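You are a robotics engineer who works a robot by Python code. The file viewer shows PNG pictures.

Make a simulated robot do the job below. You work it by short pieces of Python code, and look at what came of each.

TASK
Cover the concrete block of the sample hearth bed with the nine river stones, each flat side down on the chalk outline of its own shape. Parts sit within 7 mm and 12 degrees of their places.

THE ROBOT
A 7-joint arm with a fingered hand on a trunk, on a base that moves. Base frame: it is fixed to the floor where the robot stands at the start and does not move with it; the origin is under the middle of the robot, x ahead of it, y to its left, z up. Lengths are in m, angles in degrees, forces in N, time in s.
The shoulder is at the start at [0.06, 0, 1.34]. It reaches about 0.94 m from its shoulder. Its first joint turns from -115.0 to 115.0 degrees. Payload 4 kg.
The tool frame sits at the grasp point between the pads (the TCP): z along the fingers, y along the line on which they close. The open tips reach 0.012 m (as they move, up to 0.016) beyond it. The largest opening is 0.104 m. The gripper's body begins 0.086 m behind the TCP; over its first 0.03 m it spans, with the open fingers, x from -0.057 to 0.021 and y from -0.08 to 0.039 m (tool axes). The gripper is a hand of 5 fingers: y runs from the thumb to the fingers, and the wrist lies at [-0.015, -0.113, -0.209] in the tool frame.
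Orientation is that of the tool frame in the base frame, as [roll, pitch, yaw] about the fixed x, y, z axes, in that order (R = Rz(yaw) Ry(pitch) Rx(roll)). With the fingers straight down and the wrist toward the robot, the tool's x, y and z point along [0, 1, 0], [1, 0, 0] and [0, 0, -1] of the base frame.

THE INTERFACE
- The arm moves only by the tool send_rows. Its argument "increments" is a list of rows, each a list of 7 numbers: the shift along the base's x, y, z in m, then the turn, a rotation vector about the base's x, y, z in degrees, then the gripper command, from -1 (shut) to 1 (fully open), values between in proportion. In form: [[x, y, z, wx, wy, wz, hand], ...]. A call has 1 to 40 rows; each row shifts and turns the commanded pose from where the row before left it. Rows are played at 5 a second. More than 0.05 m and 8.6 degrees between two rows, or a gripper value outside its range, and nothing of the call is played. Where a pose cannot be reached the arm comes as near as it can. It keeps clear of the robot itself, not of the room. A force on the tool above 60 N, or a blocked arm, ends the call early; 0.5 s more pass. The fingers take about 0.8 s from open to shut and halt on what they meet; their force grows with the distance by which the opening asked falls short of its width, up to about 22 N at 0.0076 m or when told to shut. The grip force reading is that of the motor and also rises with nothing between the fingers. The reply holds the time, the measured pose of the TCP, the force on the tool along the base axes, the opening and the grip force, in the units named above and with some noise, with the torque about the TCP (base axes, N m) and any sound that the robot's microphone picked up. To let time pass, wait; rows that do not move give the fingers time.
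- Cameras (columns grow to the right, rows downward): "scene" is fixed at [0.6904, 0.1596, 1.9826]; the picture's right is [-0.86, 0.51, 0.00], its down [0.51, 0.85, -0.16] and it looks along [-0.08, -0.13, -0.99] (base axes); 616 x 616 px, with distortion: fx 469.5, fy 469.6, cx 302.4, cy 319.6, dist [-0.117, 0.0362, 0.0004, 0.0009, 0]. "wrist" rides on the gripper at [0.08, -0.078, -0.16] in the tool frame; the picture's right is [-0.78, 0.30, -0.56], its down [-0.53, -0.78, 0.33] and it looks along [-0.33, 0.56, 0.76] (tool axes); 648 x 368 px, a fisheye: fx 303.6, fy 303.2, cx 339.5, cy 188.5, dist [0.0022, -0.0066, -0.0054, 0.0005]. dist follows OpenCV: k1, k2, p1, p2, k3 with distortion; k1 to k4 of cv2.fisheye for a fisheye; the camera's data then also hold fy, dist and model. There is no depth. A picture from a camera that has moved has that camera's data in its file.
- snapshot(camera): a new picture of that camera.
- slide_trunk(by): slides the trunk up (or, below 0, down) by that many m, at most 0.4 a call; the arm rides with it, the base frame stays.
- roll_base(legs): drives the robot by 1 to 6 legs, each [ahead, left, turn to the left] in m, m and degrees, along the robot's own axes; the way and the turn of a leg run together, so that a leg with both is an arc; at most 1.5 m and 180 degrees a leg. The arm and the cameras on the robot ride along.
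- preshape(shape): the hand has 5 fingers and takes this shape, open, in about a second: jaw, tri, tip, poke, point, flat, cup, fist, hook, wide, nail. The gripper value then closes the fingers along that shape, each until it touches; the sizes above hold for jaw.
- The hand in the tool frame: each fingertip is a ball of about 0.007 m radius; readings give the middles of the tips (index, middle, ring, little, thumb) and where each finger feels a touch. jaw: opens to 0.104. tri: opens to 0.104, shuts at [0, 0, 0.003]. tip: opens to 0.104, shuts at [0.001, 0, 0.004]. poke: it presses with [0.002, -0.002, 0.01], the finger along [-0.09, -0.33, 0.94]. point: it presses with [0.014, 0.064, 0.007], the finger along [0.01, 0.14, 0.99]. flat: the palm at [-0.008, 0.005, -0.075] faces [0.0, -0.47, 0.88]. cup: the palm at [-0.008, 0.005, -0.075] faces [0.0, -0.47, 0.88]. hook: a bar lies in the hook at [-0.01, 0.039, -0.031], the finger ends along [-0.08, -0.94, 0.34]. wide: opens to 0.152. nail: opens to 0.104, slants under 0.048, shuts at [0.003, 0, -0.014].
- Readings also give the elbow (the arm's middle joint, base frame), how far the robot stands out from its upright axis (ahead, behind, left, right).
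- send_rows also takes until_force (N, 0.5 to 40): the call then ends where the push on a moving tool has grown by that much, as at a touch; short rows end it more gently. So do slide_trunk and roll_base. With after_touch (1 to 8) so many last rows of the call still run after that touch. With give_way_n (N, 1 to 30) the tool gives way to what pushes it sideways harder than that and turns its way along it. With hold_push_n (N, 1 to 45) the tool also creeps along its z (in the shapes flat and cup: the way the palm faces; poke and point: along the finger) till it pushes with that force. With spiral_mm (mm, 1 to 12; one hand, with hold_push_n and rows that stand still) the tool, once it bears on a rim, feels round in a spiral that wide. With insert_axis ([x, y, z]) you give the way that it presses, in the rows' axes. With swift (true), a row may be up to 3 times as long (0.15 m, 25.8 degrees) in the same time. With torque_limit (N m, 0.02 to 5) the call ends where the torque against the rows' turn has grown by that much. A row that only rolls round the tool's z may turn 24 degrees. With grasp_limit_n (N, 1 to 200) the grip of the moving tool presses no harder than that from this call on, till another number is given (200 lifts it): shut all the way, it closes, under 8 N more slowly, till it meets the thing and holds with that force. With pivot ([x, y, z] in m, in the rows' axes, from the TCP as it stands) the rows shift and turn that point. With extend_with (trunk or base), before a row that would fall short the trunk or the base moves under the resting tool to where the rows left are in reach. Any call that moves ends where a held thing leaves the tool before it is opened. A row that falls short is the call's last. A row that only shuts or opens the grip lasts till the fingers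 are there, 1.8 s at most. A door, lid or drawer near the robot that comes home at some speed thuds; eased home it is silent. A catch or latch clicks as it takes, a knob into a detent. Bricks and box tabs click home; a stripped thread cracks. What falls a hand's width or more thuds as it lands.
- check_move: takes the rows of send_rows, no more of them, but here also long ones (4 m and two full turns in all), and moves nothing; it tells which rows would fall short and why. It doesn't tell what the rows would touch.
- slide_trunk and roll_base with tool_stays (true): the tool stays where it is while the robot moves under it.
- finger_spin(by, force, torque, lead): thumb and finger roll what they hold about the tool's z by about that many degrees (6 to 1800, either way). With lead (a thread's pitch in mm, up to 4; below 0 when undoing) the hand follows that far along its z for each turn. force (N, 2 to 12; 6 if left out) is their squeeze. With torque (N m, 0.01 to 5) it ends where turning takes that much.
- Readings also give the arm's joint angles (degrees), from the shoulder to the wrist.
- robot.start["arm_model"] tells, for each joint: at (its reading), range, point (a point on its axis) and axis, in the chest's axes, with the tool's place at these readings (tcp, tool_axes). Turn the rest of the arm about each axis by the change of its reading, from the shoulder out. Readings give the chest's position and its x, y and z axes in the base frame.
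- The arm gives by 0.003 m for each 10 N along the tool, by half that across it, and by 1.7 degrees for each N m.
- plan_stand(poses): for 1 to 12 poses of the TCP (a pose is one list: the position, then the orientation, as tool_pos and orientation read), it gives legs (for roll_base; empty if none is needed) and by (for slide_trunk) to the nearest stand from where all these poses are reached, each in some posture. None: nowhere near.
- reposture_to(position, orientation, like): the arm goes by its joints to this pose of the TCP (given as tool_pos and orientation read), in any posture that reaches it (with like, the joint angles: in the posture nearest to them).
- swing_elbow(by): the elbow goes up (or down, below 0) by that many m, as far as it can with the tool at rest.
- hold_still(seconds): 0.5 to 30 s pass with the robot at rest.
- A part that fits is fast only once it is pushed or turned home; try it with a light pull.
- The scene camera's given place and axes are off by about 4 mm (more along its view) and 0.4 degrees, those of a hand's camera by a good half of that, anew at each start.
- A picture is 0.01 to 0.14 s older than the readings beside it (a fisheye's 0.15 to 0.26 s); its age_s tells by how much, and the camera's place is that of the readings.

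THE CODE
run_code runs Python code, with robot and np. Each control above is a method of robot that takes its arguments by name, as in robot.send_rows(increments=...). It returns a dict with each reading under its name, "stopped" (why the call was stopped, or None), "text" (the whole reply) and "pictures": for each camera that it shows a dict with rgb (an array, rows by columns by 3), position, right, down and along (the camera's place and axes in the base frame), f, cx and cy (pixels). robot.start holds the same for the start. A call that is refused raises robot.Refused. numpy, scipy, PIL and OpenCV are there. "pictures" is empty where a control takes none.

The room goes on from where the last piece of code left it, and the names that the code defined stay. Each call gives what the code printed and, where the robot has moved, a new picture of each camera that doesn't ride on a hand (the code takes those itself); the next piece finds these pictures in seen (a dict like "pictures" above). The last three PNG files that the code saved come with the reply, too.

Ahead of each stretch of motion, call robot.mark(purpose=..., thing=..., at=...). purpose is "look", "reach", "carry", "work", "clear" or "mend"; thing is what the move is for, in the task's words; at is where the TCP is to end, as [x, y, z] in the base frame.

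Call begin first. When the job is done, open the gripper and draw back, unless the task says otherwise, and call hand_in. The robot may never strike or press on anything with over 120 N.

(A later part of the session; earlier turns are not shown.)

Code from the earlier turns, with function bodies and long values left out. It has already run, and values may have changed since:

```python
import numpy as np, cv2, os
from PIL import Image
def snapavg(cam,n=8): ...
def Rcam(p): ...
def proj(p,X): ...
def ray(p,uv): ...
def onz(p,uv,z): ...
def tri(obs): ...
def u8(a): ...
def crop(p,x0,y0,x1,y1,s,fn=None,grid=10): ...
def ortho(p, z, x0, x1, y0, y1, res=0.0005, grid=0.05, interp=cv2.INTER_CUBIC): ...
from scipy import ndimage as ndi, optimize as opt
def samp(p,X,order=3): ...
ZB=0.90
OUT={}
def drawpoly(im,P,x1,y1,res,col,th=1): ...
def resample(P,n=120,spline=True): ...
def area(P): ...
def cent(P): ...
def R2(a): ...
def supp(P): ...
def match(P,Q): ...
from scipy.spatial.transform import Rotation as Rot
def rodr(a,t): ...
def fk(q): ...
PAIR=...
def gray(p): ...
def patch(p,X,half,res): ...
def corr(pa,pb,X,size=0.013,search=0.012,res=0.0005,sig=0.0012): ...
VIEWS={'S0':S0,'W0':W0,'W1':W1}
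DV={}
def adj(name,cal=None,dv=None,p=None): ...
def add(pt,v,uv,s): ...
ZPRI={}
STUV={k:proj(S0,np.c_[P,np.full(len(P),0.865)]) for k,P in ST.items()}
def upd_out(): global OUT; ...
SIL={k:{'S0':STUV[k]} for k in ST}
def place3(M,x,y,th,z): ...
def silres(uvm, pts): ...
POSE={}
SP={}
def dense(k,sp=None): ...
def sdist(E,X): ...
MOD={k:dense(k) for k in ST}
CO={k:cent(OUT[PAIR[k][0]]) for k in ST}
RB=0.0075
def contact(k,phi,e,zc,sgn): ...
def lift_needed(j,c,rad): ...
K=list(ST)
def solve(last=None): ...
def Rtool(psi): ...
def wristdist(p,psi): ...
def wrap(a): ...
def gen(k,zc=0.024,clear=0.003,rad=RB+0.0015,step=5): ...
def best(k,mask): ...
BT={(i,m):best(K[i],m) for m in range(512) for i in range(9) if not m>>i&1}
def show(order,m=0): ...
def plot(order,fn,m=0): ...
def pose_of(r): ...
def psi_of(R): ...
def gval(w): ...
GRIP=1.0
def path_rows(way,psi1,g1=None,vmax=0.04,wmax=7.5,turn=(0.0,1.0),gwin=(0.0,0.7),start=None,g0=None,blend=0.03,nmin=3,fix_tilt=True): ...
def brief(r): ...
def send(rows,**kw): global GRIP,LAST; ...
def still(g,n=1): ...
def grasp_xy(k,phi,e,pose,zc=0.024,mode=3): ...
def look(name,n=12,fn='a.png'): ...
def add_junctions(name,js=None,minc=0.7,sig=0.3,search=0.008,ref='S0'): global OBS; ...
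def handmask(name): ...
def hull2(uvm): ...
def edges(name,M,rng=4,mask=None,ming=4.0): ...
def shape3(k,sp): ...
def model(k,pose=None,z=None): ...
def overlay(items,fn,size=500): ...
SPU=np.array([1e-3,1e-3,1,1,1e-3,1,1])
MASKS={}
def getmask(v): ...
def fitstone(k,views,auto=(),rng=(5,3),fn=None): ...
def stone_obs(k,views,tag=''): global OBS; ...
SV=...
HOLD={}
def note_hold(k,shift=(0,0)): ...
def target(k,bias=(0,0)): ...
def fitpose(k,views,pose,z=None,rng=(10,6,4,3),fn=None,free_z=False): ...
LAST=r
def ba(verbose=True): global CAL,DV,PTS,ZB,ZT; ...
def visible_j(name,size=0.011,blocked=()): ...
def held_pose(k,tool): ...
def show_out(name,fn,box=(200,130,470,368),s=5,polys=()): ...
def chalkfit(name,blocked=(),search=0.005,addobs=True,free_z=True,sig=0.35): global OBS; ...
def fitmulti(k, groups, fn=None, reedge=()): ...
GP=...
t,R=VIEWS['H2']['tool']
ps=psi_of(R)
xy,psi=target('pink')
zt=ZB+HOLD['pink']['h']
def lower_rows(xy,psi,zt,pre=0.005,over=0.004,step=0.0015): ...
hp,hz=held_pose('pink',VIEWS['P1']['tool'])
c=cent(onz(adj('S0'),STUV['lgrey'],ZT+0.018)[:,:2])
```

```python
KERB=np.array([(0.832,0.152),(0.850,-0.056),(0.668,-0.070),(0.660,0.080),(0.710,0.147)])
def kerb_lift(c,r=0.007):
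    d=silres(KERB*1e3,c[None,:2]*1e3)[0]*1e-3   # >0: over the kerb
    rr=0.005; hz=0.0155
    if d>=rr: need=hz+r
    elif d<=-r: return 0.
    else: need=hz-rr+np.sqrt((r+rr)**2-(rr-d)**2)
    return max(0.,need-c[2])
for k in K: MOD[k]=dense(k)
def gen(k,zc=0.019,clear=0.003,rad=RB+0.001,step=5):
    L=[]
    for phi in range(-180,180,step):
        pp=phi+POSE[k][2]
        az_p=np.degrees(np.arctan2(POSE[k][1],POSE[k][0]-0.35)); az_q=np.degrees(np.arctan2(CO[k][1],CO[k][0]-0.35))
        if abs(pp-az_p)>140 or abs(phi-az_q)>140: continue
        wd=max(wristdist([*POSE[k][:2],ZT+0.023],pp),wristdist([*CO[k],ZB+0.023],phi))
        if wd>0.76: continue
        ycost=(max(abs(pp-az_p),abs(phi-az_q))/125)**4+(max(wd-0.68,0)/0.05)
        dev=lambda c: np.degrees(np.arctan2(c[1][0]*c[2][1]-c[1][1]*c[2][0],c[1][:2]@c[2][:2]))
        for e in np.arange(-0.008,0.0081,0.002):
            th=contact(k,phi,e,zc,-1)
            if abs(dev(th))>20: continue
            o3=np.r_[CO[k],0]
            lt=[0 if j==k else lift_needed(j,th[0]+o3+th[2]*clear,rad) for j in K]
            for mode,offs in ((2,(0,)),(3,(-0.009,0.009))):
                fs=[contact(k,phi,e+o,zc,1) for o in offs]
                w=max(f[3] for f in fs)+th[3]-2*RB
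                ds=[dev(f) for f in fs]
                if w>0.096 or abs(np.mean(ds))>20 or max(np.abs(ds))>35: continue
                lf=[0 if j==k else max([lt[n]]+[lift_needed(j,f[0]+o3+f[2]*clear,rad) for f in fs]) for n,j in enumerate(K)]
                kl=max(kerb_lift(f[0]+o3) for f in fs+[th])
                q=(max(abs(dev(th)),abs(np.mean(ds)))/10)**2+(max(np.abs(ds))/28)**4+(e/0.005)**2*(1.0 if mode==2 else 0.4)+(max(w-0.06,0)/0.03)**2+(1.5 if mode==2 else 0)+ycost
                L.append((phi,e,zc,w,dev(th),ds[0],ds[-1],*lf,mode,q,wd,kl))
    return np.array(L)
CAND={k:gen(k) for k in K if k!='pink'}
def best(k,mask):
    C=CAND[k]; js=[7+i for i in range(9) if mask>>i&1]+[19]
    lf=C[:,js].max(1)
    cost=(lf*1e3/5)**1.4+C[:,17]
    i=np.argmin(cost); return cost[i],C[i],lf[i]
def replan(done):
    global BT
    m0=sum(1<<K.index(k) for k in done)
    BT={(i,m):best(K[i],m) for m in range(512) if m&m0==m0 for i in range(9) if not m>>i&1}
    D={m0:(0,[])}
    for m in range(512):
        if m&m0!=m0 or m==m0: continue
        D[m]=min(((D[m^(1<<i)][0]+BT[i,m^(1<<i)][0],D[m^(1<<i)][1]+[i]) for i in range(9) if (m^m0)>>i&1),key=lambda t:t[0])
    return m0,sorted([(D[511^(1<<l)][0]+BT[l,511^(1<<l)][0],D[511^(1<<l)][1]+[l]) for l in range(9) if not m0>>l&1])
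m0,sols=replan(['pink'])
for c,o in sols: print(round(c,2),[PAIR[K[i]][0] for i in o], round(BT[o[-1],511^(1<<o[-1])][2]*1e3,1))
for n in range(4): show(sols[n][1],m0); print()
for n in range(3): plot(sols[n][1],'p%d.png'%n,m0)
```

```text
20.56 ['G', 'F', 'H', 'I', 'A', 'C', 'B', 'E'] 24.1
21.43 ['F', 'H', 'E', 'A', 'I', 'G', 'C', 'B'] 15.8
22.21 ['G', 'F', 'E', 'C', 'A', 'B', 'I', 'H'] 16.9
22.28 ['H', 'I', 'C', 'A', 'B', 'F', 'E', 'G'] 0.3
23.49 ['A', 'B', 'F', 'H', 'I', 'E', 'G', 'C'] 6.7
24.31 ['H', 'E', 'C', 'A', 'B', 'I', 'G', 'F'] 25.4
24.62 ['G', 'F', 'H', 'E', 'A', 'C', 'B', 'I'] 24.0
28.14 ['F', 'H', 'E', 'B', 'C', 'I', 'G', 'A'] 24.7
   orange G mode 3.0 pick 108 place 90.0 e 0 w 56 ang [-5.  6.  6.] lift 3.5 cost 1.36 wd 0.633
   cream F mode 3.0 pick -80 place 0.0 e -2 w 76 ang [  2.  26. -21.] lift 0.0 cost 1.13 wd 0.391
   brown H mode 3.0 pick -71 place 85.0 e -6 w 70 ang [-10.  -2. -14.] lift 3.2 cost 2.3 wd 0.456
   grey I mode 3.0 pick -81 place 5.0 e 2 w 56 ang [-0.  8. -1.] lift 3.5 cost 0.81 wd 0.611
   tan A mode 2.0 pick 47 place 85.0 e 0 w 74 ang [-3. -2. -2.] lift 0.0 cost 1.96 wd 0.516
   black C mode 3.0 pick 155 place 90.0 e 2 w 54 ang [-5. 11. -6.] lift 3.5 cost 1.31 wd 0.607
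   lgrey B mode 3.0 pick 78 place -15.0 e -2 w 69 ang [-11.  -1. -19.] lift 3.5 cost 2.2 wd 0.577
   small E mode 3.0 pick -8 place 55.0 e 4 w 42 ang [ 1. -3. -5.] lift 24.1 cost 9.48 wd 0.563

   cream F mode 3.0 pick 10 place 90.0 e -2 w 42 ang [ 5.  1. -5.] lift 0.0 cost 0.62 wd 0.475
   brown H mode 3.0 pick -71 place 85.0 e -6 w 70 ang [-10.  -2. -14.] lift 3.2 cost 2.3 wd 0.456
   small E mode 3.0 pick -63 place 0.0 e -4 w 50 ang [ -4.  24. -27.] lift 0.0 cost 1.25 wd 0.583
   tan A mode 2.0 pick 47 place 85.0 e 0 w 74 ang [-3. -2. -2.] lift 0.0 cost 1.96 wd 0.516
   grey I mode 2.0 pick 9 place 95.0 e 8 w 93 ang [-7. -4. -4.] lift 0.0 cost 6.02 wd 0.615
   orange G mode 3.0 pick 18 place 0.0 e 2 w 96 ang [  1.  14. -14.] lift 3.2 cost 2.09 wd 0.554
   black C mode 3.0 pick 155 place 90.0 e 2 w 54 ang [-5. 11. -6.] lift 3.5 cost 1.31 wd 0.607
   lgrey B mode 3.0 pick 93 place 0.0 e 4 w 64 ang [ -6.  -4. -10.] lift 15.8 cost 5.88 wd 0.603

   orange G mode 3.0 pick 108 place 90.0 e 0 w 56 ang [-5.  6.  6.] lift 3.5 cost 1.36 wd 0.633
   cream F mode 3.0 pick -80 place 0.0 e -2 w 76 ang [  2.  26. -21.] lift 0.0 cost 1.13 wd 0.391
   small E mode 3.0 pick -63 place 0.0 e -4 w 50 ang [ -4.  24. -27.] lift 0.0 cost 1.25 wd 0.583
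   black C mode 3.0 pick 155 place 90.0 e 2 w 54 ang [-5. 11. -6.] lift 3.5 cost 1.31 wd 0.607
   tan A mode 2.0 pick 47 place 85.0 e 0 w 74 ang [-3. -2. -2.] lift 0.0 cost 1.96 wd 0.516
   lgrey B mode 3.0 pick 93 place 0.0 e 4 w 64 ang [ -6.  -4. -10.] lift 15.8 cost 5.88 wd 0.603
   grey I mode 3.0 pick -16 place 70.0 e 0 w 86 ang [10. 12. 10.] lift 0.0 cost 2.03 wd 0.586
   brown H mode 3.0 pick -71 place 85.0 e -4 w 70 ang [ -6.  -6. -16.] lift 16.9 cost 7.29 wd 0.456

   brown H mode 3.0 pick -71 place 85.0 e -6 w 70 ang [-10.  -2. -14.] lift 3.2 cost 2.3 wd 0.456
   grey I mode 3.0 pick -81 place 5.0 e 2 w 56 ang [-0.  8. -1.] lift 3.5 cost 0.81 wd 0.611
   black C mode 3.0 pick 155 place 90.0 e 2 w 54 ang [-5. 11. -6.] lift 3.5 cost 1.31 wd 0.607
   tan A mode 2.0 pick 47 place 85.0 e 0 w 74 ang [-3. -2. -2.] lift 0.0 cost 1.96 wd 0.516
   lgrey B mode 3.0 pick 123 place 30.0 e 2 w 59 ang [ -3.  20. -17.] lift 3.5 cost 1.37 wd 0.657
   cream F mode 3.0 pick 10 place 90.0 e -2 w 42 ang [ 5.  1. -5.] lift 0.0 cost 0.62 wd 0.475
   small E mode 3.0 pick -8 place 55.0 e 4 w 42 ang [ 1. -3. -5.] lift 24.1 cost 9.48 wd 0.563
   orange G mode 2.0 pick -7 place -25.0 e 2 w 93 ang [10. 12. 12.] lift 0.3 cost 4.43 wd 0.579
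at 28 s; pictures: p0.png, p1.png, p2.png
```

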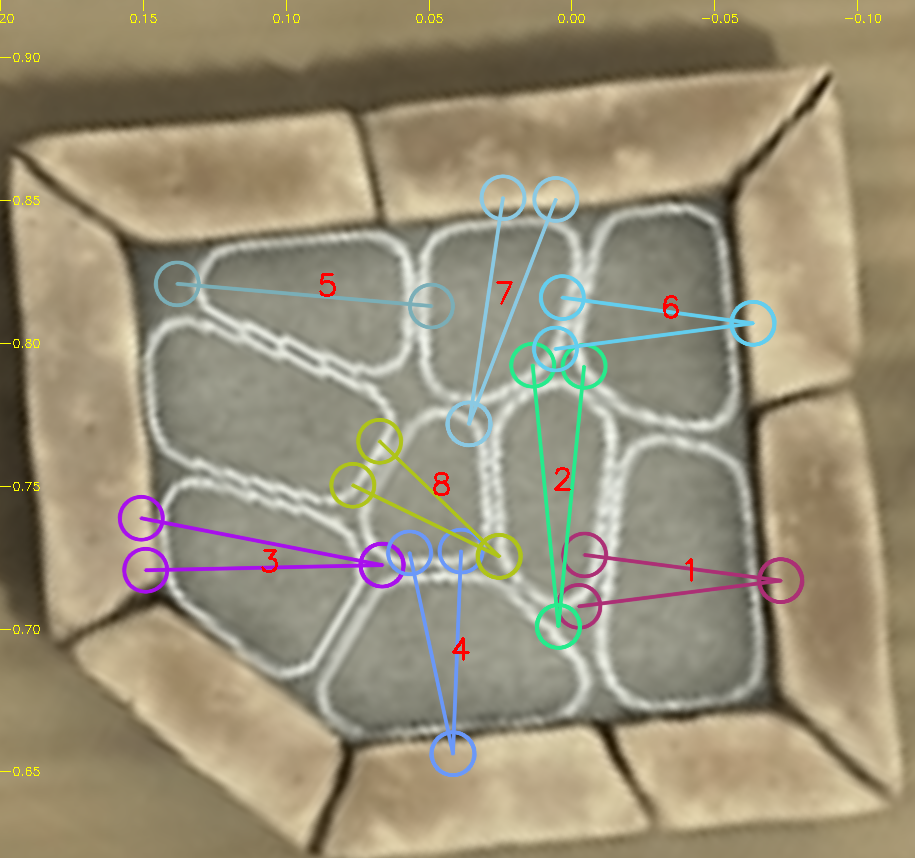

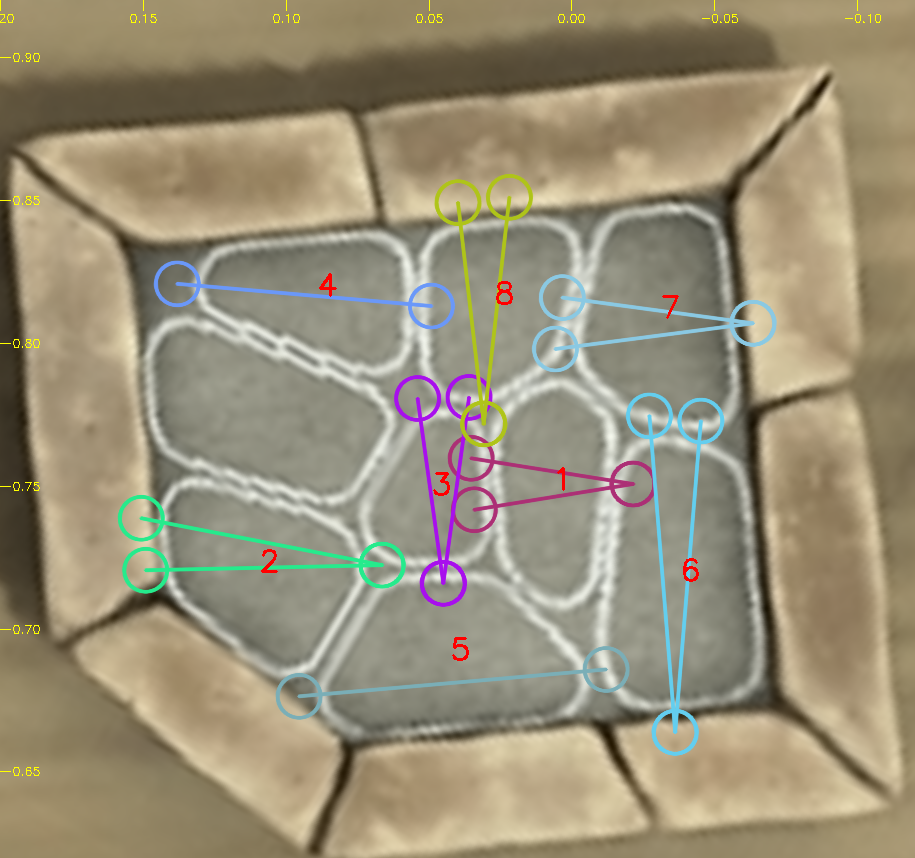

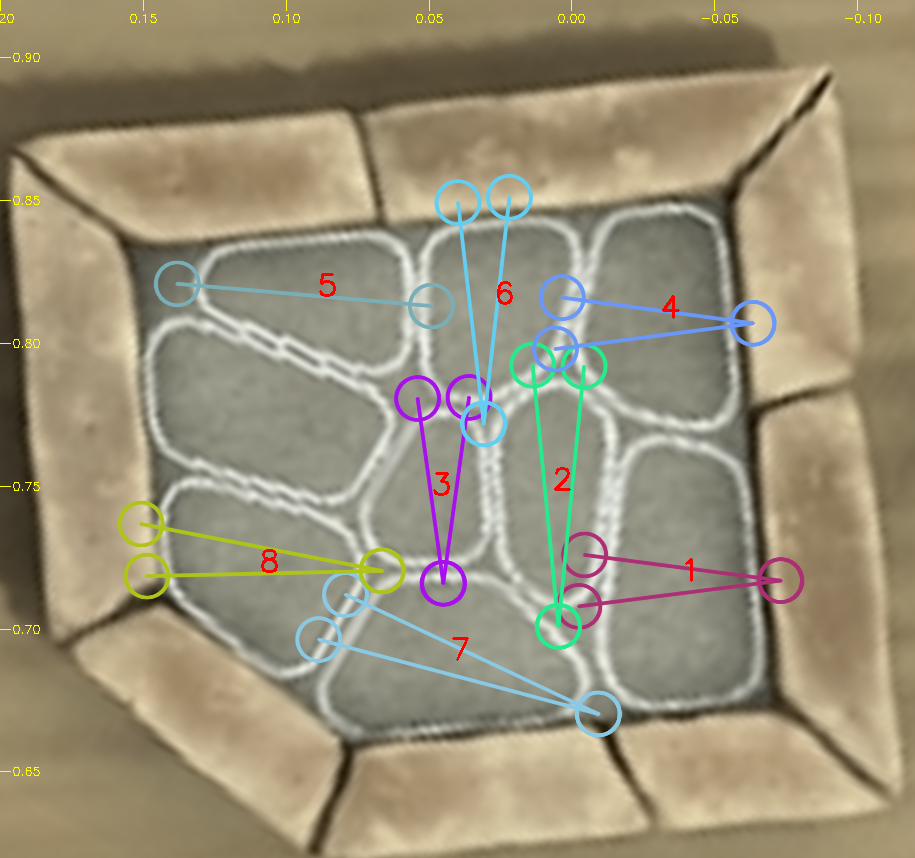

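```python
PLACED={}
def listc(k,done,n=6,mode=None):
    C=CAND[k]; js=[7+K.index(j) for j in done]+[19]; lf=C[:,js].max(1); cost=(lf*1e3/5)**1.4+C[:,17]
    if mode: cost=cost+100*(C[:,16]!=mode)
    for i in np.argsort(cost)[:n]:
        row=C[i]; print('  ',k,'mode',row[16],'pick',round(row[0]+POSE[k][2]),'place',row[0],'e',round(row[1]*1e3),'w',round(row[3]*1e3),'ang',row[4:7].round(),'lift',round(lf[i]*1e3,1),'cost',round(cost[i],2),'wd',round(row[18],3))
listc('orange',['pink'])
xy,psi,w=grasp_xy('orange',86,0,POSE['orange'],zc=0.018); print(xy,psi,w)
t,R=pose_of(LAST)
robot.mark(purpose='clear',thing='pink river stone',at=[float(t[0]),float(t[1]),0.98])
g=gval(0.058)
r=send([[0,0.0012,-0.0004,0,0,0,-1.],[0,0,0,0,0,0,g]])
t,R=pose_of(LAST)
robot.mark(purpose='reach',thing='orange river stone',at=[float(xy[0]),float(xy[1]),float(ZT+0.022)])
rows=path_rows([[t[0],t[1],0.985],[xy[0],xy[1],0.985],[xy[0],xy[1],0.93]],psi,gval(w+0.026),turn=(0.12,0.92),gwin=(0.15,0.7),blend=0.03)+still(gval(w+0.026),1)
print(len(rows),robot.check_move(increments=rows)['text'])
r=send(rows)
look('W4'); PLACED['pink']=np.array([*CO['pink'],0.])
```

```text
orange mode 3.0 pick 108 place 90.0 e 0 w 56 ang [-5.  6.  6.] lift 3.5 cost 1.36 wd 0.633
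   orange mode 3.0 pick 108 place 90.0 e 2 w 56 ang [-5.  6.  6.] lift 3.5 cost 1.41 wd 0.633
   orange mode 3.0 pick 108 place 90.0 e -2 w 55 ang [-5.  6.  6.] lift 3.5 cost 1.43 wd 0.633
   orange mode 3.0 pick 108 place 90.0 e 4 w 56 ang [-5.  6.  6.] lift 3.5 cost 1.57 wd 0.633
   orange mode 3.0 pick 108 place 90.0 e -4 w 55 ang [-5.  6.  6.] lift 3.5 cost 1.63 wd 0.633
   orange mode 3.0 pick 108 place 90.0 e 6 w 57 ang [-5.  6.  5.] lift 3.5 cost 1.85 wd 0.633
[0.79617801 0.3985298 ] 104.36066590116357 0.05518051341487733
stopped: None
clock: 29.2
tool_pos: [0.7741, 0.1089, 0.9197]
orientation: [179.8, 0.0, 70.6]
ft_force: [-0.8, 0.4, -0.1]
wrist_torque: [-0.02, -0.03, -0.05]
grip_width: 0.0577
grasp_force: 0.1
fingertips: [[0.0086, 0.0365, 0.0037], [-0.0079, 0.0359, 0.0039], [-0.0248, -0.0065, -0.0586], [-0.0362, -0.0074, -0.063], [-0.0002, -0.0371, 0.0029]]
joint angles: [-47.0, 71.8, -24.4, 110.7, 25.4, -21.9, 36.7]
joints allow a turn about the tool's z of: [180.0, -360.0]
trunk travel left (down, up): [-0.922, 0.068]
22 every row is in reach
fingertips at the last pose, as now bent (base frame): [[0.778, 0.431, 0.925], [0.794, 0.436, 0.925], [0.821, 0.398, 0.987], [0.833, 0.4, 0.992], [0.804, 0.363, 0.927]]
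stopped: None
clock: 34.0
tool_pos: [0.7957, 0.3986, 0.9278]
orientation: [-179.9, -0.4, -165.9]
ft_force: [1.2, -0.1, 0.0]
wrist_torque: [-0.02, 0.01, 0.01]
grip_width: 0.0798
grasp_force: 0.0
fingertips: [[0.0092, 0.0472, 0.0041], [-0.0077, 0.0471, 0.0049], [-0.0252, -0.0069, -0.0552], [-0.0364, -0.0082, -0.0619], [0.0003, -0.0484, 0.0029]]
joint angles: [-30.1, 79.1, 2.0, 60.8, -126.1, -43.1, 64.3]
joints allow a turn about the tool's z of: [40.0, -50.0]
trunk travel left (down, up): [-0.922, 0.068]
at 34 s; pictures: scene, a.png
```

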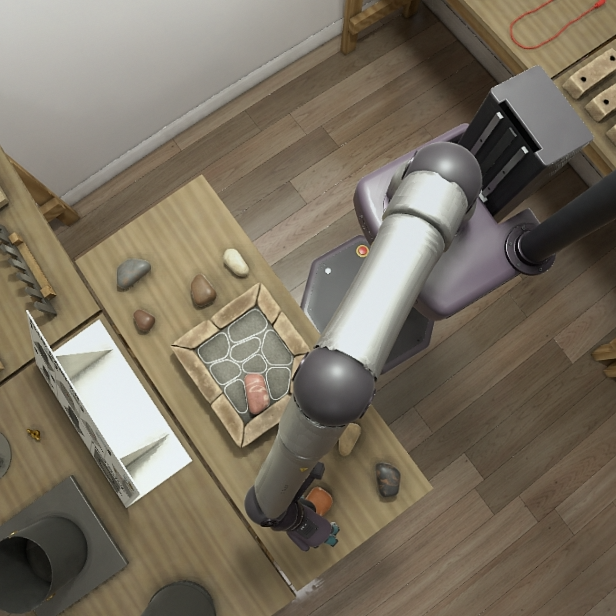

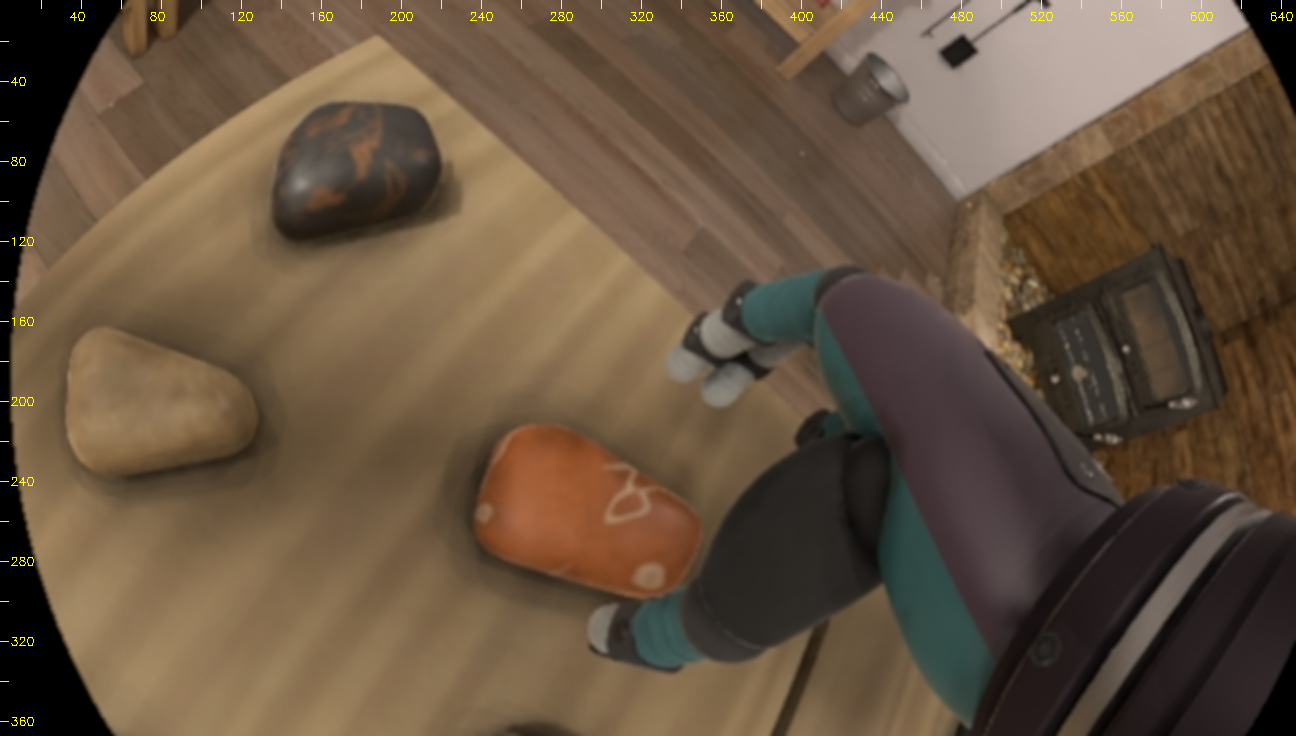

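```python
add('Tl','S0',(432.5,487),0.7); add('Tl','W4',(189,17.5),0.8)
for k in ['orange','black','tan']:
    SV[k]=['S0','W4']; fitstone(k,SV[k],auto=['W4'],rng=(6,4,3))
def refresh(n=1):
    for it in range(n):
        for k in SV: stone_obs(k,SV[k])
        ba(); upd_out()
        for k in K: CO[k]=cent(OUT[PAIR[k][0]])
        for k in SV: fitstone(k,SV[k],rng=(2,))
    for k in K: MOD[k]=dense(k)
refresh(2)
overlay([(v,model(k),SIL[k][v]) for v in ['S0','W4'] for k in ['orange','black','tan']],'a.png',480)
VIEWS['S3']=snapavg('scene',6)
pose,z,E=fitpose('pink',['S3'],PLACED['pink'],z=ZB,rng=(3,2),fn='b.png'); print((pose[:2]-CO['pink'])*1e3)
```

```text
orange [798.06 400.15  18.51  36.54  15.12   2.73   0.23   0.86   1.13   0.96] rms 0.74
black [618.57 436.99  63.28  37.44  13.2    2.96  -0.02   0.23   2.36  -0.99] rms 0.67
tan [645.98 305.43 -38.48  36.2   15.76   3.07  -0.12  -0.74   1.7    1.66] rms 0.76
scene [ 1.3 -0.6 -1. ] [ 0.06 -0.21 -0.01] wrist [-0.3  0.5  2.3] [ 0.23  0.1  -0.01] sd [0.8 0.7 1.2]
ZB 0.8996 1.4 ZT 0.8495 1.5 J0 [0.7829 0.054  0.8996] [0.6 0.6 1.5]
{'W0': 0.53, 'W1': 0.26, 'H2': 0.14, 'W4': 0.3, 'P1': 0.2, 'W3': 0.1, 'W2': 0.17, 'S0': 0.32}
cream [ 664.89 -197.44  -79.78   37.78   12.66    3.13    0.66    1.39   -1.23   -5.44] rms 0.53
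brown [ 769.54 -176.11 -156.25   38.28   17.06    3.24    0.12    0.19   -0.29   -2.74] rms 0.48
grey [ 900.05 -310.41  -85.54   36.69   14.89    3.24    0.21    1.57   -1.68    1.96] rms 0.34
small [ 929.47 -187.31  -62.7    37.98   15.58    2.37    0.13    0.03   -0.88    1.98] rms 0.5
lgrey [846.   286.67  92.83  43.99  15.4    3.29   0.36   1.39  -3.49  -0.85] rms 0.45
orange [797.97 401.26  18.78  36.38  13.58   2.35   0.2    1.44   1.05   0.72] rms 0.55
black [619.26 435.32  63.48  38.35  11.24   3.4    0.09   0.52   2.5    1.14] rms 0.42
tan [645.62 305.76 -37.88  37.85  17.5    3.25  -0.11  -0.97   2.05   0.22] rms 0.67
scene [ 1.4 -0.6 -1.3] [ 0.06 -0.21 -0.02] wrist [-0.4  0.5  2.2] [ 0.23  0.1  -0.01] sd [0.8 0.7 1.2]
ZB 0.8996 1.4 ZT 0.8495 1.5 J0 [0.7828 0.0541 0.8996] [0.6 0.6 1.4]
{'W0': 0.53, 'W1': 0.26, 'H2': 0.14, 'W4': 0.29, 'P1': 0.2, 'W3': 0.1, 'W2': 0.17, 'S0': 0.31}
cream [ 664.82 -197.4   -79.77   37.84   12.61    3.12    0.67    1.39   -1.23   -5.45] rms 0.53
brown [ 769.51 -176.08 -156.26   38.27   17.01    3.24    0.12    0.19   -0.31   -2.74] rms 0.48
grey [ 900.05 -310.41  -85.54   36.69   14.89    3.24    0.21    1.57   -1.68    1.96] rms 0.35
small [ 929.45 -187.28  -62.69   37.97   15.56    2.38    0.13    0.02   -0.89    1.94] rms 0.5
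lgrey [845.99 286.79  92.81  44.01  15.37   3.3    0.37   1.39  -3.48  -0.84] rms 0.45
orange [797.97 401.28  18.79  36.38  13.57   2.32   0.19   1.48   1.06   0.71] rms 0.53
black [619.12 435.34  63.46  38.32  11.19   3.41   0.09   0.52   2.41   1.05] rms 0.43
tan [645.61 305.74 -37.83  37.7   17.68   3.21  -0.1   -0.89   2.17  -0.09] rms 0.68
pink pose [0.7752 0.1095 1.0656] z 0.8996 rms 0.56
[-0.80241531  0.20501626]
at 34 s; pictures: a.png, b.png
```

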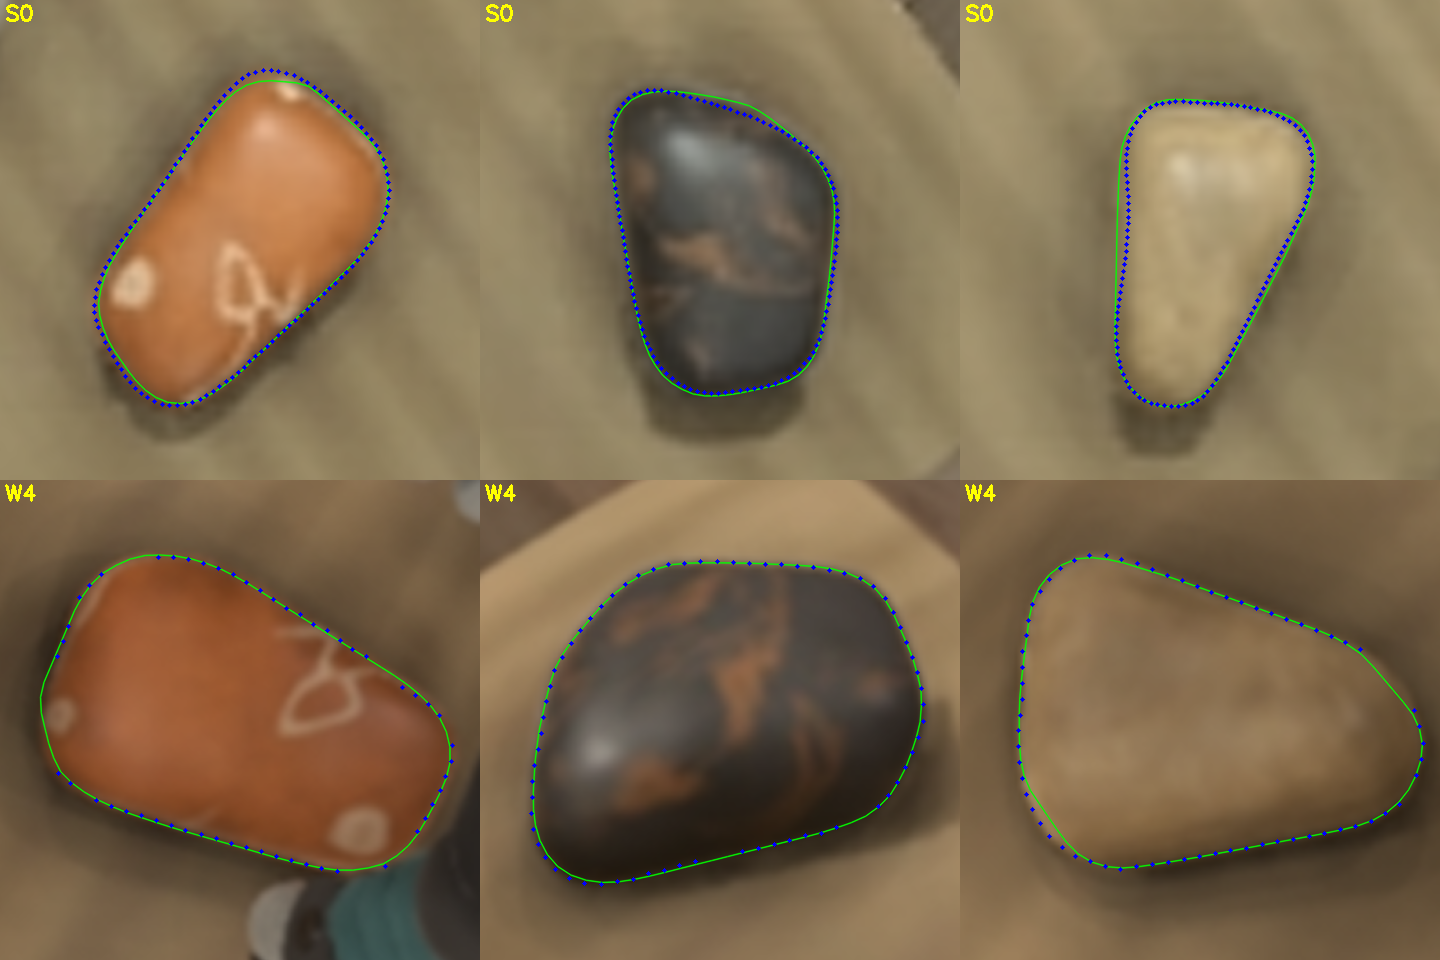

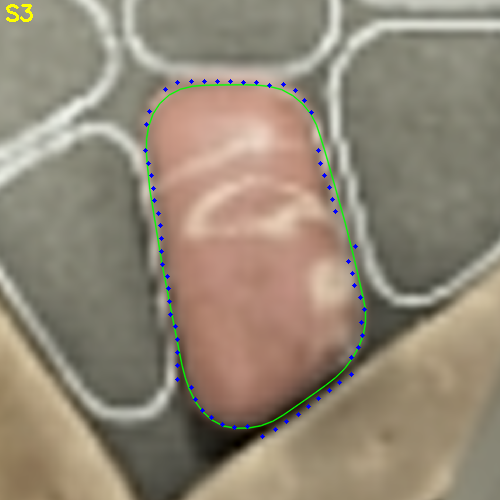

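```python
TILT=0.0
def Rtool(psi,tau=0.0):
    a=np.radians(psi); y=np.array([np.cos(a),np.sin(a),0]); z=np.array([0,0,-1.])
    return np.stack([np.cross(y,z),y,z],1)@Rot.from_euler('x',tau,degrees=True).as_matrix()
print(Rtool(0,6)[:,1])
def path_rows(way,psi1,g1=None,vmax=0.04,wmax=7.5,turn=(0.0,1.0),gwin=(0.0,0.7),start=None,g0=None,blend=0.03,nmin=3,tau=None,twin=(0,0.6),ps0=None):
    p0,R0=pose_of(LAST) if start is None else start; tau=TILT if tau is None else tau
    g0=GRIP if g0 is None else g0; g1=g0 if g1 is None else g1
    W=np.vstack([p0]+[np.array(w,float) for w in way])
    s=np.r_[0,np.cumsum(np.linalg.norm(np.diff(W,axis=0),axis=1))]; L=max(s[-1],1e-6)
    t=np.linspace(0,L,400); P=np.stack([np.interp(t,s,W[:,i]) for i in range(3)],-1)
    if len(W)>2:
        n=399; ext=np.vstack([2*P[0]-P[n:0:-1],P,2*P[-1]-P[-2::-1]])
        P=ndi.gaussian_filter1d(ext,max(blend/2/L*399,0.1),axis=0)[n:n+400]
    u=t/L; sm=lambda x:(lambda y:y*y*(3-2*y))(np.clip(x,0,1))
    a0=psi_of(R0); ps0=a0 if ps0 is None else a0+360*round((ps0-a0)/360); dps=psi1-ps0
    f=sm((u-turn[0])/(turn[1]-turn[0]))*0.5+0.5*np.clip((u-turn[0])/(turn[1]-turn[0]),0,1)
    ft=sm((u-twin[0])/(twin[1]-twin[0]))
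    tilt=Rot.from_matrix(Rtool(ps0,tau)@R0.T).as_rotvec()
    dang=np.hypot(np.diff(f)*dps,np.diff(ft)*np.degrees(np.linalg.norm(tilt)))
    c=np.r_[0,np.cumsum(np.maximum(np.linalg.norm(np.diff(P,axis=0),axis=1)/vmax,dang/wmax))]
    N=max(int(np.ceil(c[-1])),nmin); vel=lambda N:np.minimum(1,np.minimum((np.arange(N)+1)/2.5,(N-np.arange(N))/3.0))
    while vel(N).sum()<c[-1]: N+=1
    v=vel(N); cc=np.cumsum(v)/v.sum()*c[-1]
    rows=[];pp=p0;Rp=R0
    for i,ci in enumerate(cc):
        ui=np.interp(ci,c,u)
        p=np.array([np.interp(ui,u,P[:,j]) for j in range(3)])
        Ri=Rot.from_euler('z',dps*np.interp(ui,u,f),degrees=True).as_matrix()@Rot.from_rotvec(tilt*np.interp(ui,u,ft)).as_matrix()@R0
        g=g0+(g1-g0)*np.clip((ui-gwin[0])/(gwin[1]-gwin[0]),0,1)
        rows.append([*map(float,p-pp),*map(float,np.degrees(Rot.from_matrix(Ri@Rp.T).as_rotvec())),float(g)]); pp=p;Rp=Ri
    return rows
def rob(r): return np.sign(r)*np.sqrt(2*(np.sqrt(1+r*r)-1))
SPS=np.array([3,2.5,0.35,0.06,0.7,1.5,1.5]); SPM=np.array([37,15.5,3.0,0.18,0.8,0,0])
def fitstone(k,views,auto=(),rng=(5,3),fn=None,verbose=True):
    for it in range(len(rng)):
        for v in auto: SIL[k][v]=edges(v,model(k),rng[it] if VIEWS[v]['model']=='fisheye' else 1.5,getmask(v))
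        cams={v:adj(v) for v in views}
        def f(x):
            M=place3(shape3(k,x[3:]*SPU),x[0]*1e-3,x[1]*1e-3,x[2],ZT); r=[]
            for v in views:
                s=SIL[k][v]; r.append(rob(silres(proj(cams[v],M),s)/0.4)*min(1,np.sqrt(18/len(s))))
            return np.r_[np.concatenate(r),(x[3:]-SPM)/SPS]
        x0=np.r_[POSE[k]*[1e3,1e3,1],SP[k]/SPU]
        s=opt.least_squares(lambda dx:f(x0+dx-100),np.full(10,100.),diff_step=2e-4)
        x=x0+s.x-100; POSE[k]=x[:3]*[1e-3,1e-3,1]; SP[k]=x[3:]*SPU
    if verbose: print(k,x.round(2),'rms',np.sqrt(np.mean(s.fun**2)).round(2))
    if fn: overlay([(v,model(k),SIL[k][v]) for v in views],fn)
for k in SV: fitstone(k,SV[k],rng=(2,))
for k in K: MOD[k]=dense(k)
def grasp_pose(k,phi,e,zc,tau):
    xy,psi,w=grasp_xy(k,phi,e,POSE[k],zc=zc)
    return np.array([*xy,ZT+zc])-Rtool(psi,tau)@[0,0,0.0035],psi,w
def pick(k,phi,e,zc,tau,lift=True):
    global TILT
    TILT=tau; p,psi,w=grasp_pose(k,phi,e,zc,tau); t,R=pose_of(LAST); print('grasp',p.round(4),round(psi,1),round(w,4))
    robot.mark(purpose='reach',thing=NAME[k],at=[float(v) for v in p])
    rows=path_rows([[p[0],p[1],t[2]-0.018],p],psi,vmax=0.016,turn=(0,0.5),twin=(0,0.5),blend=0.008,ps0=psi)
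    r=send(rows+still(GRIP,1)+still(-1,1))
    if r['stopped'] or r['grip_width']<w-0.02: return r
    look('G'+k,fn=None); MASKS.pop('G'+k,None)
    if lift:
        robot.mark(purpose='carry',thing=NAME[k],at=[*map(float,CO[k]),float(ZB+zc+0.0035)])
        r=send([[0,0,d,0,0,0,-1.] for d in (0.002,0.004,0.005,0.004)]+still(-1,2))
        look('L'+k,fn=None); MASKS.pop('L'+k,None)
        Image.fromarray(np.hstack([crop(VIEWS[v+k],240,150,400,330,5) for v in 'GL'])).save('a.png')
    return r
NAME={'orange':'orange river stone','lgrey':'light grey river stone','black':'black river stone','tan':'tan river stone','small':'small red-brown river stone','grey':'dark grey river stone','brown':'brown river stone','pink':'pink river stone','cream':'cream river stone'}
assert Rtool(0,6)[2,1]<0
r=pick('orange',88,0,0.0165,6)
```

```text
[ 0.9945219   0.         -0.10452846]
cream [ 664.78 -197.49  -79.49   36.89   14.64    3.      0.36    1.29   -1.69   -3.81] rms 0.49
brown [ 769.4  -176.07 -156.43   38.65   16.36    3.2     0.13    0.33   -0.36   -2.44] rms 0.43
grey [ 900.13 -310.42  -85.55   37.32   15.2     3.15    0.2     1.46   -1.43    1.53] rms 0.32
small [ 929.3  -187.23  -62.95   37.39   14.71    2.68    0.14    0.04   -0.65    0.97] rms 0.4
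lgrey [846.25 286.85  93.01  42.96  16.83   3.28   0.25   1.3   -3.16  -0.91] rms 0.42
orange [797.94 401.25  18.93  34.67  12.97   2.68   0.19   1.4    0.61   0.13] rms 0.44
black [619.3  435.24  63.58  39.13  13.     3.16   0.1    0.6    2.12   0.86] rms 0.38
tan [645.71 305.77 -37.75  36.37  14.84   2.95  -0.05   0.09   1.3   -1.02] rms 0.58
grasp [0.7979 0.4014 0.8694] 106.9 0.0546
stopped: None
clock: 37.7
tool_pos: [0.7986, 0.4016, 0.8711]
orientation: [-174.0, 0.1, -163.0]
ft_force: [1.2, 0.2, 0.7]
mean force: [0.04, -0.04, 0.06]
wrist_torque: [-0.03, 0.0, -0.05]
grip_width: 0.0436
grasp_force: 21.9
fingertips: [[0.0084, 0.0301, 0.0038], [-0.0078, 0.0286, 0.0029], [-0.025, -0.0073, -0.0622], [-0.0359, -0.0081, -0.0672], [0.0001, -0.0317, 0.0028]]
touch: [[0.0091, 0.026, 0.0049], [-0.0082, 0.0252, 0.0053], -, -, [-0.0001, -0.0271, 0.0034]]
joint angles: [-34.3, 88.3, -2.0, 50.2, -130.2, -43.0, 69.1]
joints allow a turn about the tool's z of: [160.0, -30.0]
trunk travel left (down, up): [-0.922, 0.068]
stopped: None
clock: 39.2
tool_pos: [0.7972, 0.4014, 0.8858]
orientation: [-174.0, 0.1, -162.9]
ft_force: [-0.5, 1.1, -3.9]
mean force: [0.13, 0.18, -3.43]
wrist_torque: [-0.01, 0.02, -0.02]
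grip_width: 0.0429
grasp_force: 21.6
fingertips: [[0.0084, 0.0301, 0.0038], [-0.0078, 0.0286, 0.0029], [-0.025, -0.004, -0.0661], [-0.0362, -0.0046, -0.071], [0.0001, -0.0317, 0.0028]]
touch: [[0.0093, 0.0264, 0.0051], [-0.0081, 0.0251, 0.0052], -, -, [0.0001, -0.0272, 0.0031]]
joint angles: [-34.5, 85.9, -2.3, 52.6, -129.9, -43.2, 69.0]
joints allow a turn about the tool's z of: [170.0, -40.0]
trunk travel left (down, up): [-0.922, 0.068]
at 39 s; pictures: scene, a.png
```

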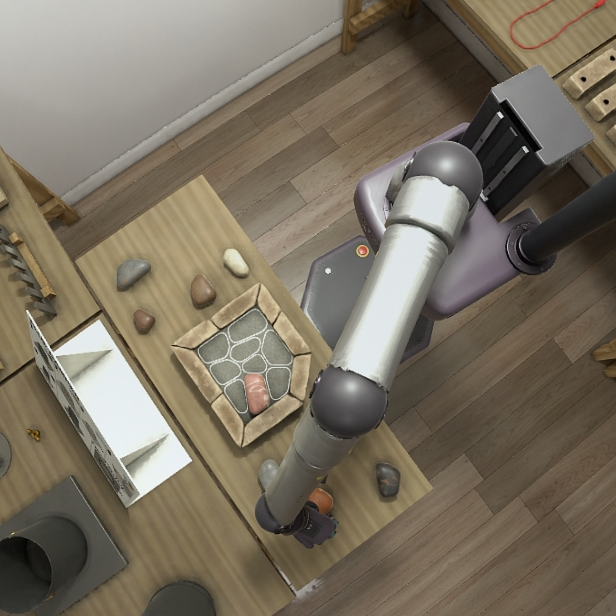

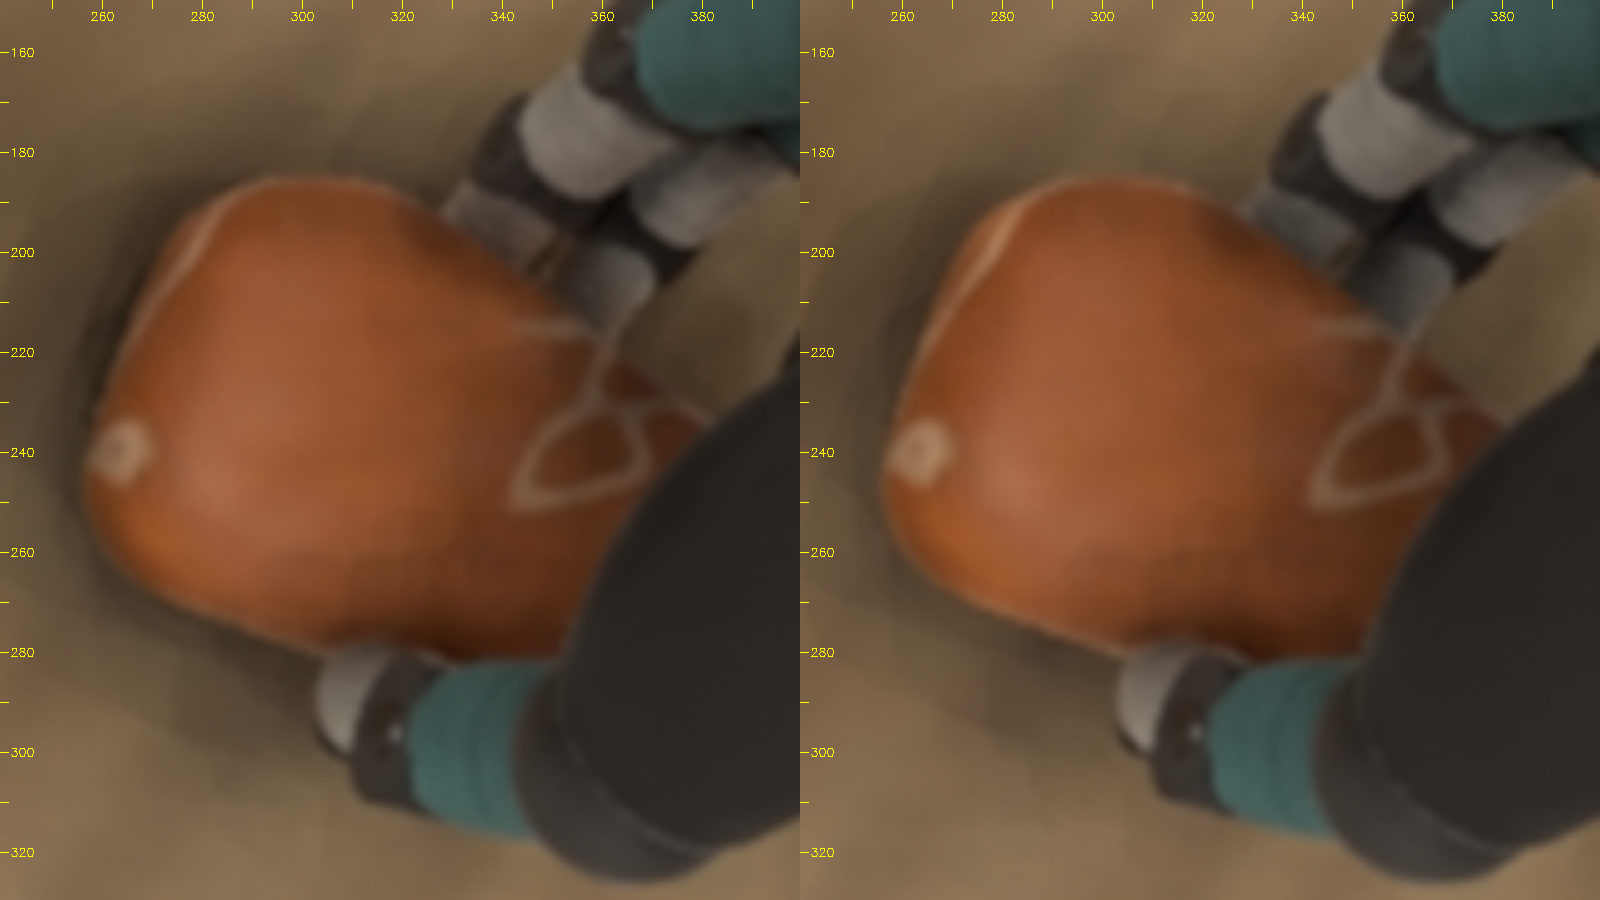

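```python
def camT(v):
    c=adj(v); T=np.eye(4); T[:3,:3]=Rcam(c).T; T[:3,3]=c['position']; return T
def poseT(pose,z):
    T=np.eye(4); T[:2,:2]=R2(pose[2]); T[:3,3]=[pose[0],pose[1],z]; return T
def Tpose(T): return np.array([T[0,3],T[1,3],np.degrees(np.arctan2(T[1,0],T[0,0]))]),T[2,3]
def inhand(k,fn='b.png'):
    pose,z,E=fitpose(k,['G'+k],POSE[k],rng=(6,4,3),fn=None)
    Tcs=np.linalg.inv(camT('G'+k))@poseT(pose,ZT)
    items=[('G'+k,model(k,pose,ZT),E['G'+k])]
    if 'L'+k in VIEWS:
        p2,z2=Tpose(camT('L'+k)@Tcs); p3,z3,E=fitpose(k,['L'+k],p2,z=z2-0.0005,rng=(3,2))
        print('moved in hand',((p3-p2)*[1e3,1e3,1]).round(1)); Tcs=np.linalg.inv(camT('L'+k))@poseT(p3,z3); items.append(('L'+k,model(k,p3,z3),E['L'+k]))
        v='L'+k
    else: v='G'+k
    ps,z=Tpose(camT(v)@Tcs); t,R=VIEWS[v]['tool']; a=psi_of(R)
    HOLD[k]=dict(Tcs=Tcs,off=R2(-a)@(ps[:2]-t[:2]),dth=wrap(ps[2]-a),h=t[2]-z)
    print({n:np.round(x,4) for n,x in HOLD[k].items() if n!='Tcs'})
    if fn: overlay(items,fn,600)
def carry(k,phi,hover,zc=0.99,bias=(0,0),via=None,turn=(0.1,0.92)):
    xy,psi=target(k,bias); psi=phi+wrap(psi-phi); t,R=pose_of(LAST); zh=ZB+HOLD[k]['h']+hover
    robot.mark(purpose='carry',thing=NAME[k],at=[float(xy[0]),float(xy[1]),float(ZB+HOLD[k]['h'])])
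    zc=max(zc,zh+0.012)
    rows=path_rows([[t[0],t[1],zc]]+(via or [])+[[xy[0],xy[1],zc],[xy[0],xy[1],zh]],psi,turn=turn,blend=0.03,vmax=0.032,ps0=phi+POSE[k][2])+still(-1,1)
    c=robot.check_move(increments=rows[:40])['text']; print(len(rows),c.split('\n')[0])
    if not c.startswith('every row'): print(c); return None
    r=send(rows); look('H'+k,fn=None); MASKS.pop('H'+k,None); return r
def placed_models(): return [model(j,p,ZB) for j,p in PLACED.items()]
def assess(k,v,fn='a.png',bias=(0,0),refit=True,box=(200,110,480,368)):
    DV.pop(v,None)
    ps,z=Tpose(camT(v)@HOLD[k]['Tcs'])
    app=chalkfit(v,placed_models()+[model(k,ps,z)],addobs=False,free_z=False)
    if app is not None: DV[v]=np.r_[-app,0,0,0,0]
    ps,z=Tpose(camT(v)@HOLD[k]['Tcs']); p2=ps
    if refit:
        p2,z2,E=fitpose(k,[v],ps,z=z,rng=(3,2)); print('refit moved',((p2-ps)*[1e3,1e3,1]).round(1))
    print('stone minus outline (carried fit, refit)',((ps-[*CO[k],0])*[1e3,1e3,1]).round(1),((p2-[*CO[k],0])*[1e3,1e3,1]).round(1),'bottom above block',round((z-ZB)*1e3,1))
    show_out(v,fn,box=box,polys=[model(k,ps,z)]+placed_models())
    return ps,p2,z
inhand('orange')
r=carry('orange',88,0.025,zc=0.985)
if r and not r['stopped']: ps,p2,z=assess('orange','Horange')
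```

```text
orange pose [ 0.7999  0.4001 18.1682] z 0.8495 rms 0.81
orange pose [ 0.7999  0.401  18.4501] z 0.8665 rms 0.75
moved in hand [-0.   0.4  0.1]
{'off': array([-0.0012, -0.0025]), 'dth': np.float64(-88.6394), 'h': np.float64(0.0193)}
21 every row is in reach
stopped: None
clock: 44.1
tool_pos: [0.7152, -0.037, 0.9446]
orientation: [-174.0, 0.3, 178.7]
ft_force: [-0.4, -0.8, -4.7]
wrist_torque: [0.01, -0.02, 0.02]
grip_width: 0.0426
grasp_force: 22.4
fingertips: [[0.0084, 0.0301, 0.0038], [-0.0078, 0.0286, 0.0029], [-0.025, -0.004, -0.0661], [-0.0362, -0.0046, -0.071], [0.0001, -0.0317, 0.0028]]
touch: [[0.0088, 0.0258, 0.0059], [-0.0076, 0.0243, 0.0053], -, -, [0.0012, -0.0272, 0.0023]]
joint angles: [16.2, 62.3, -2.5, 103.4, -123.0, -39.0, 20.6]
joints allow a turn about the tool's z of: [30.0, -240.0]
trunk travel left (down, up): [-0.922, 0.068]
Horange chalk n 197 of 222 shift,rot,dz,off [ 0.23 -0.54 -0.12 -0.    0.1 ] sd [0.08 0.1  0.09 0.01 0.06] apparent [ 0.2 -0.5] at [0.715 0.084] rms 0.57
orange pose [ 0.7156 -0.0366  0.1276] z 0.9237 rms 0.66
refit moved [-0.4  0.3  0.1]
stone minus outline (carried fit, refit) [-1.1  0.4  0. ] [-1.5  0.8  0.1] bottom above block 24.0
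at 44 s; pictures: scene, b.png, a.png
```

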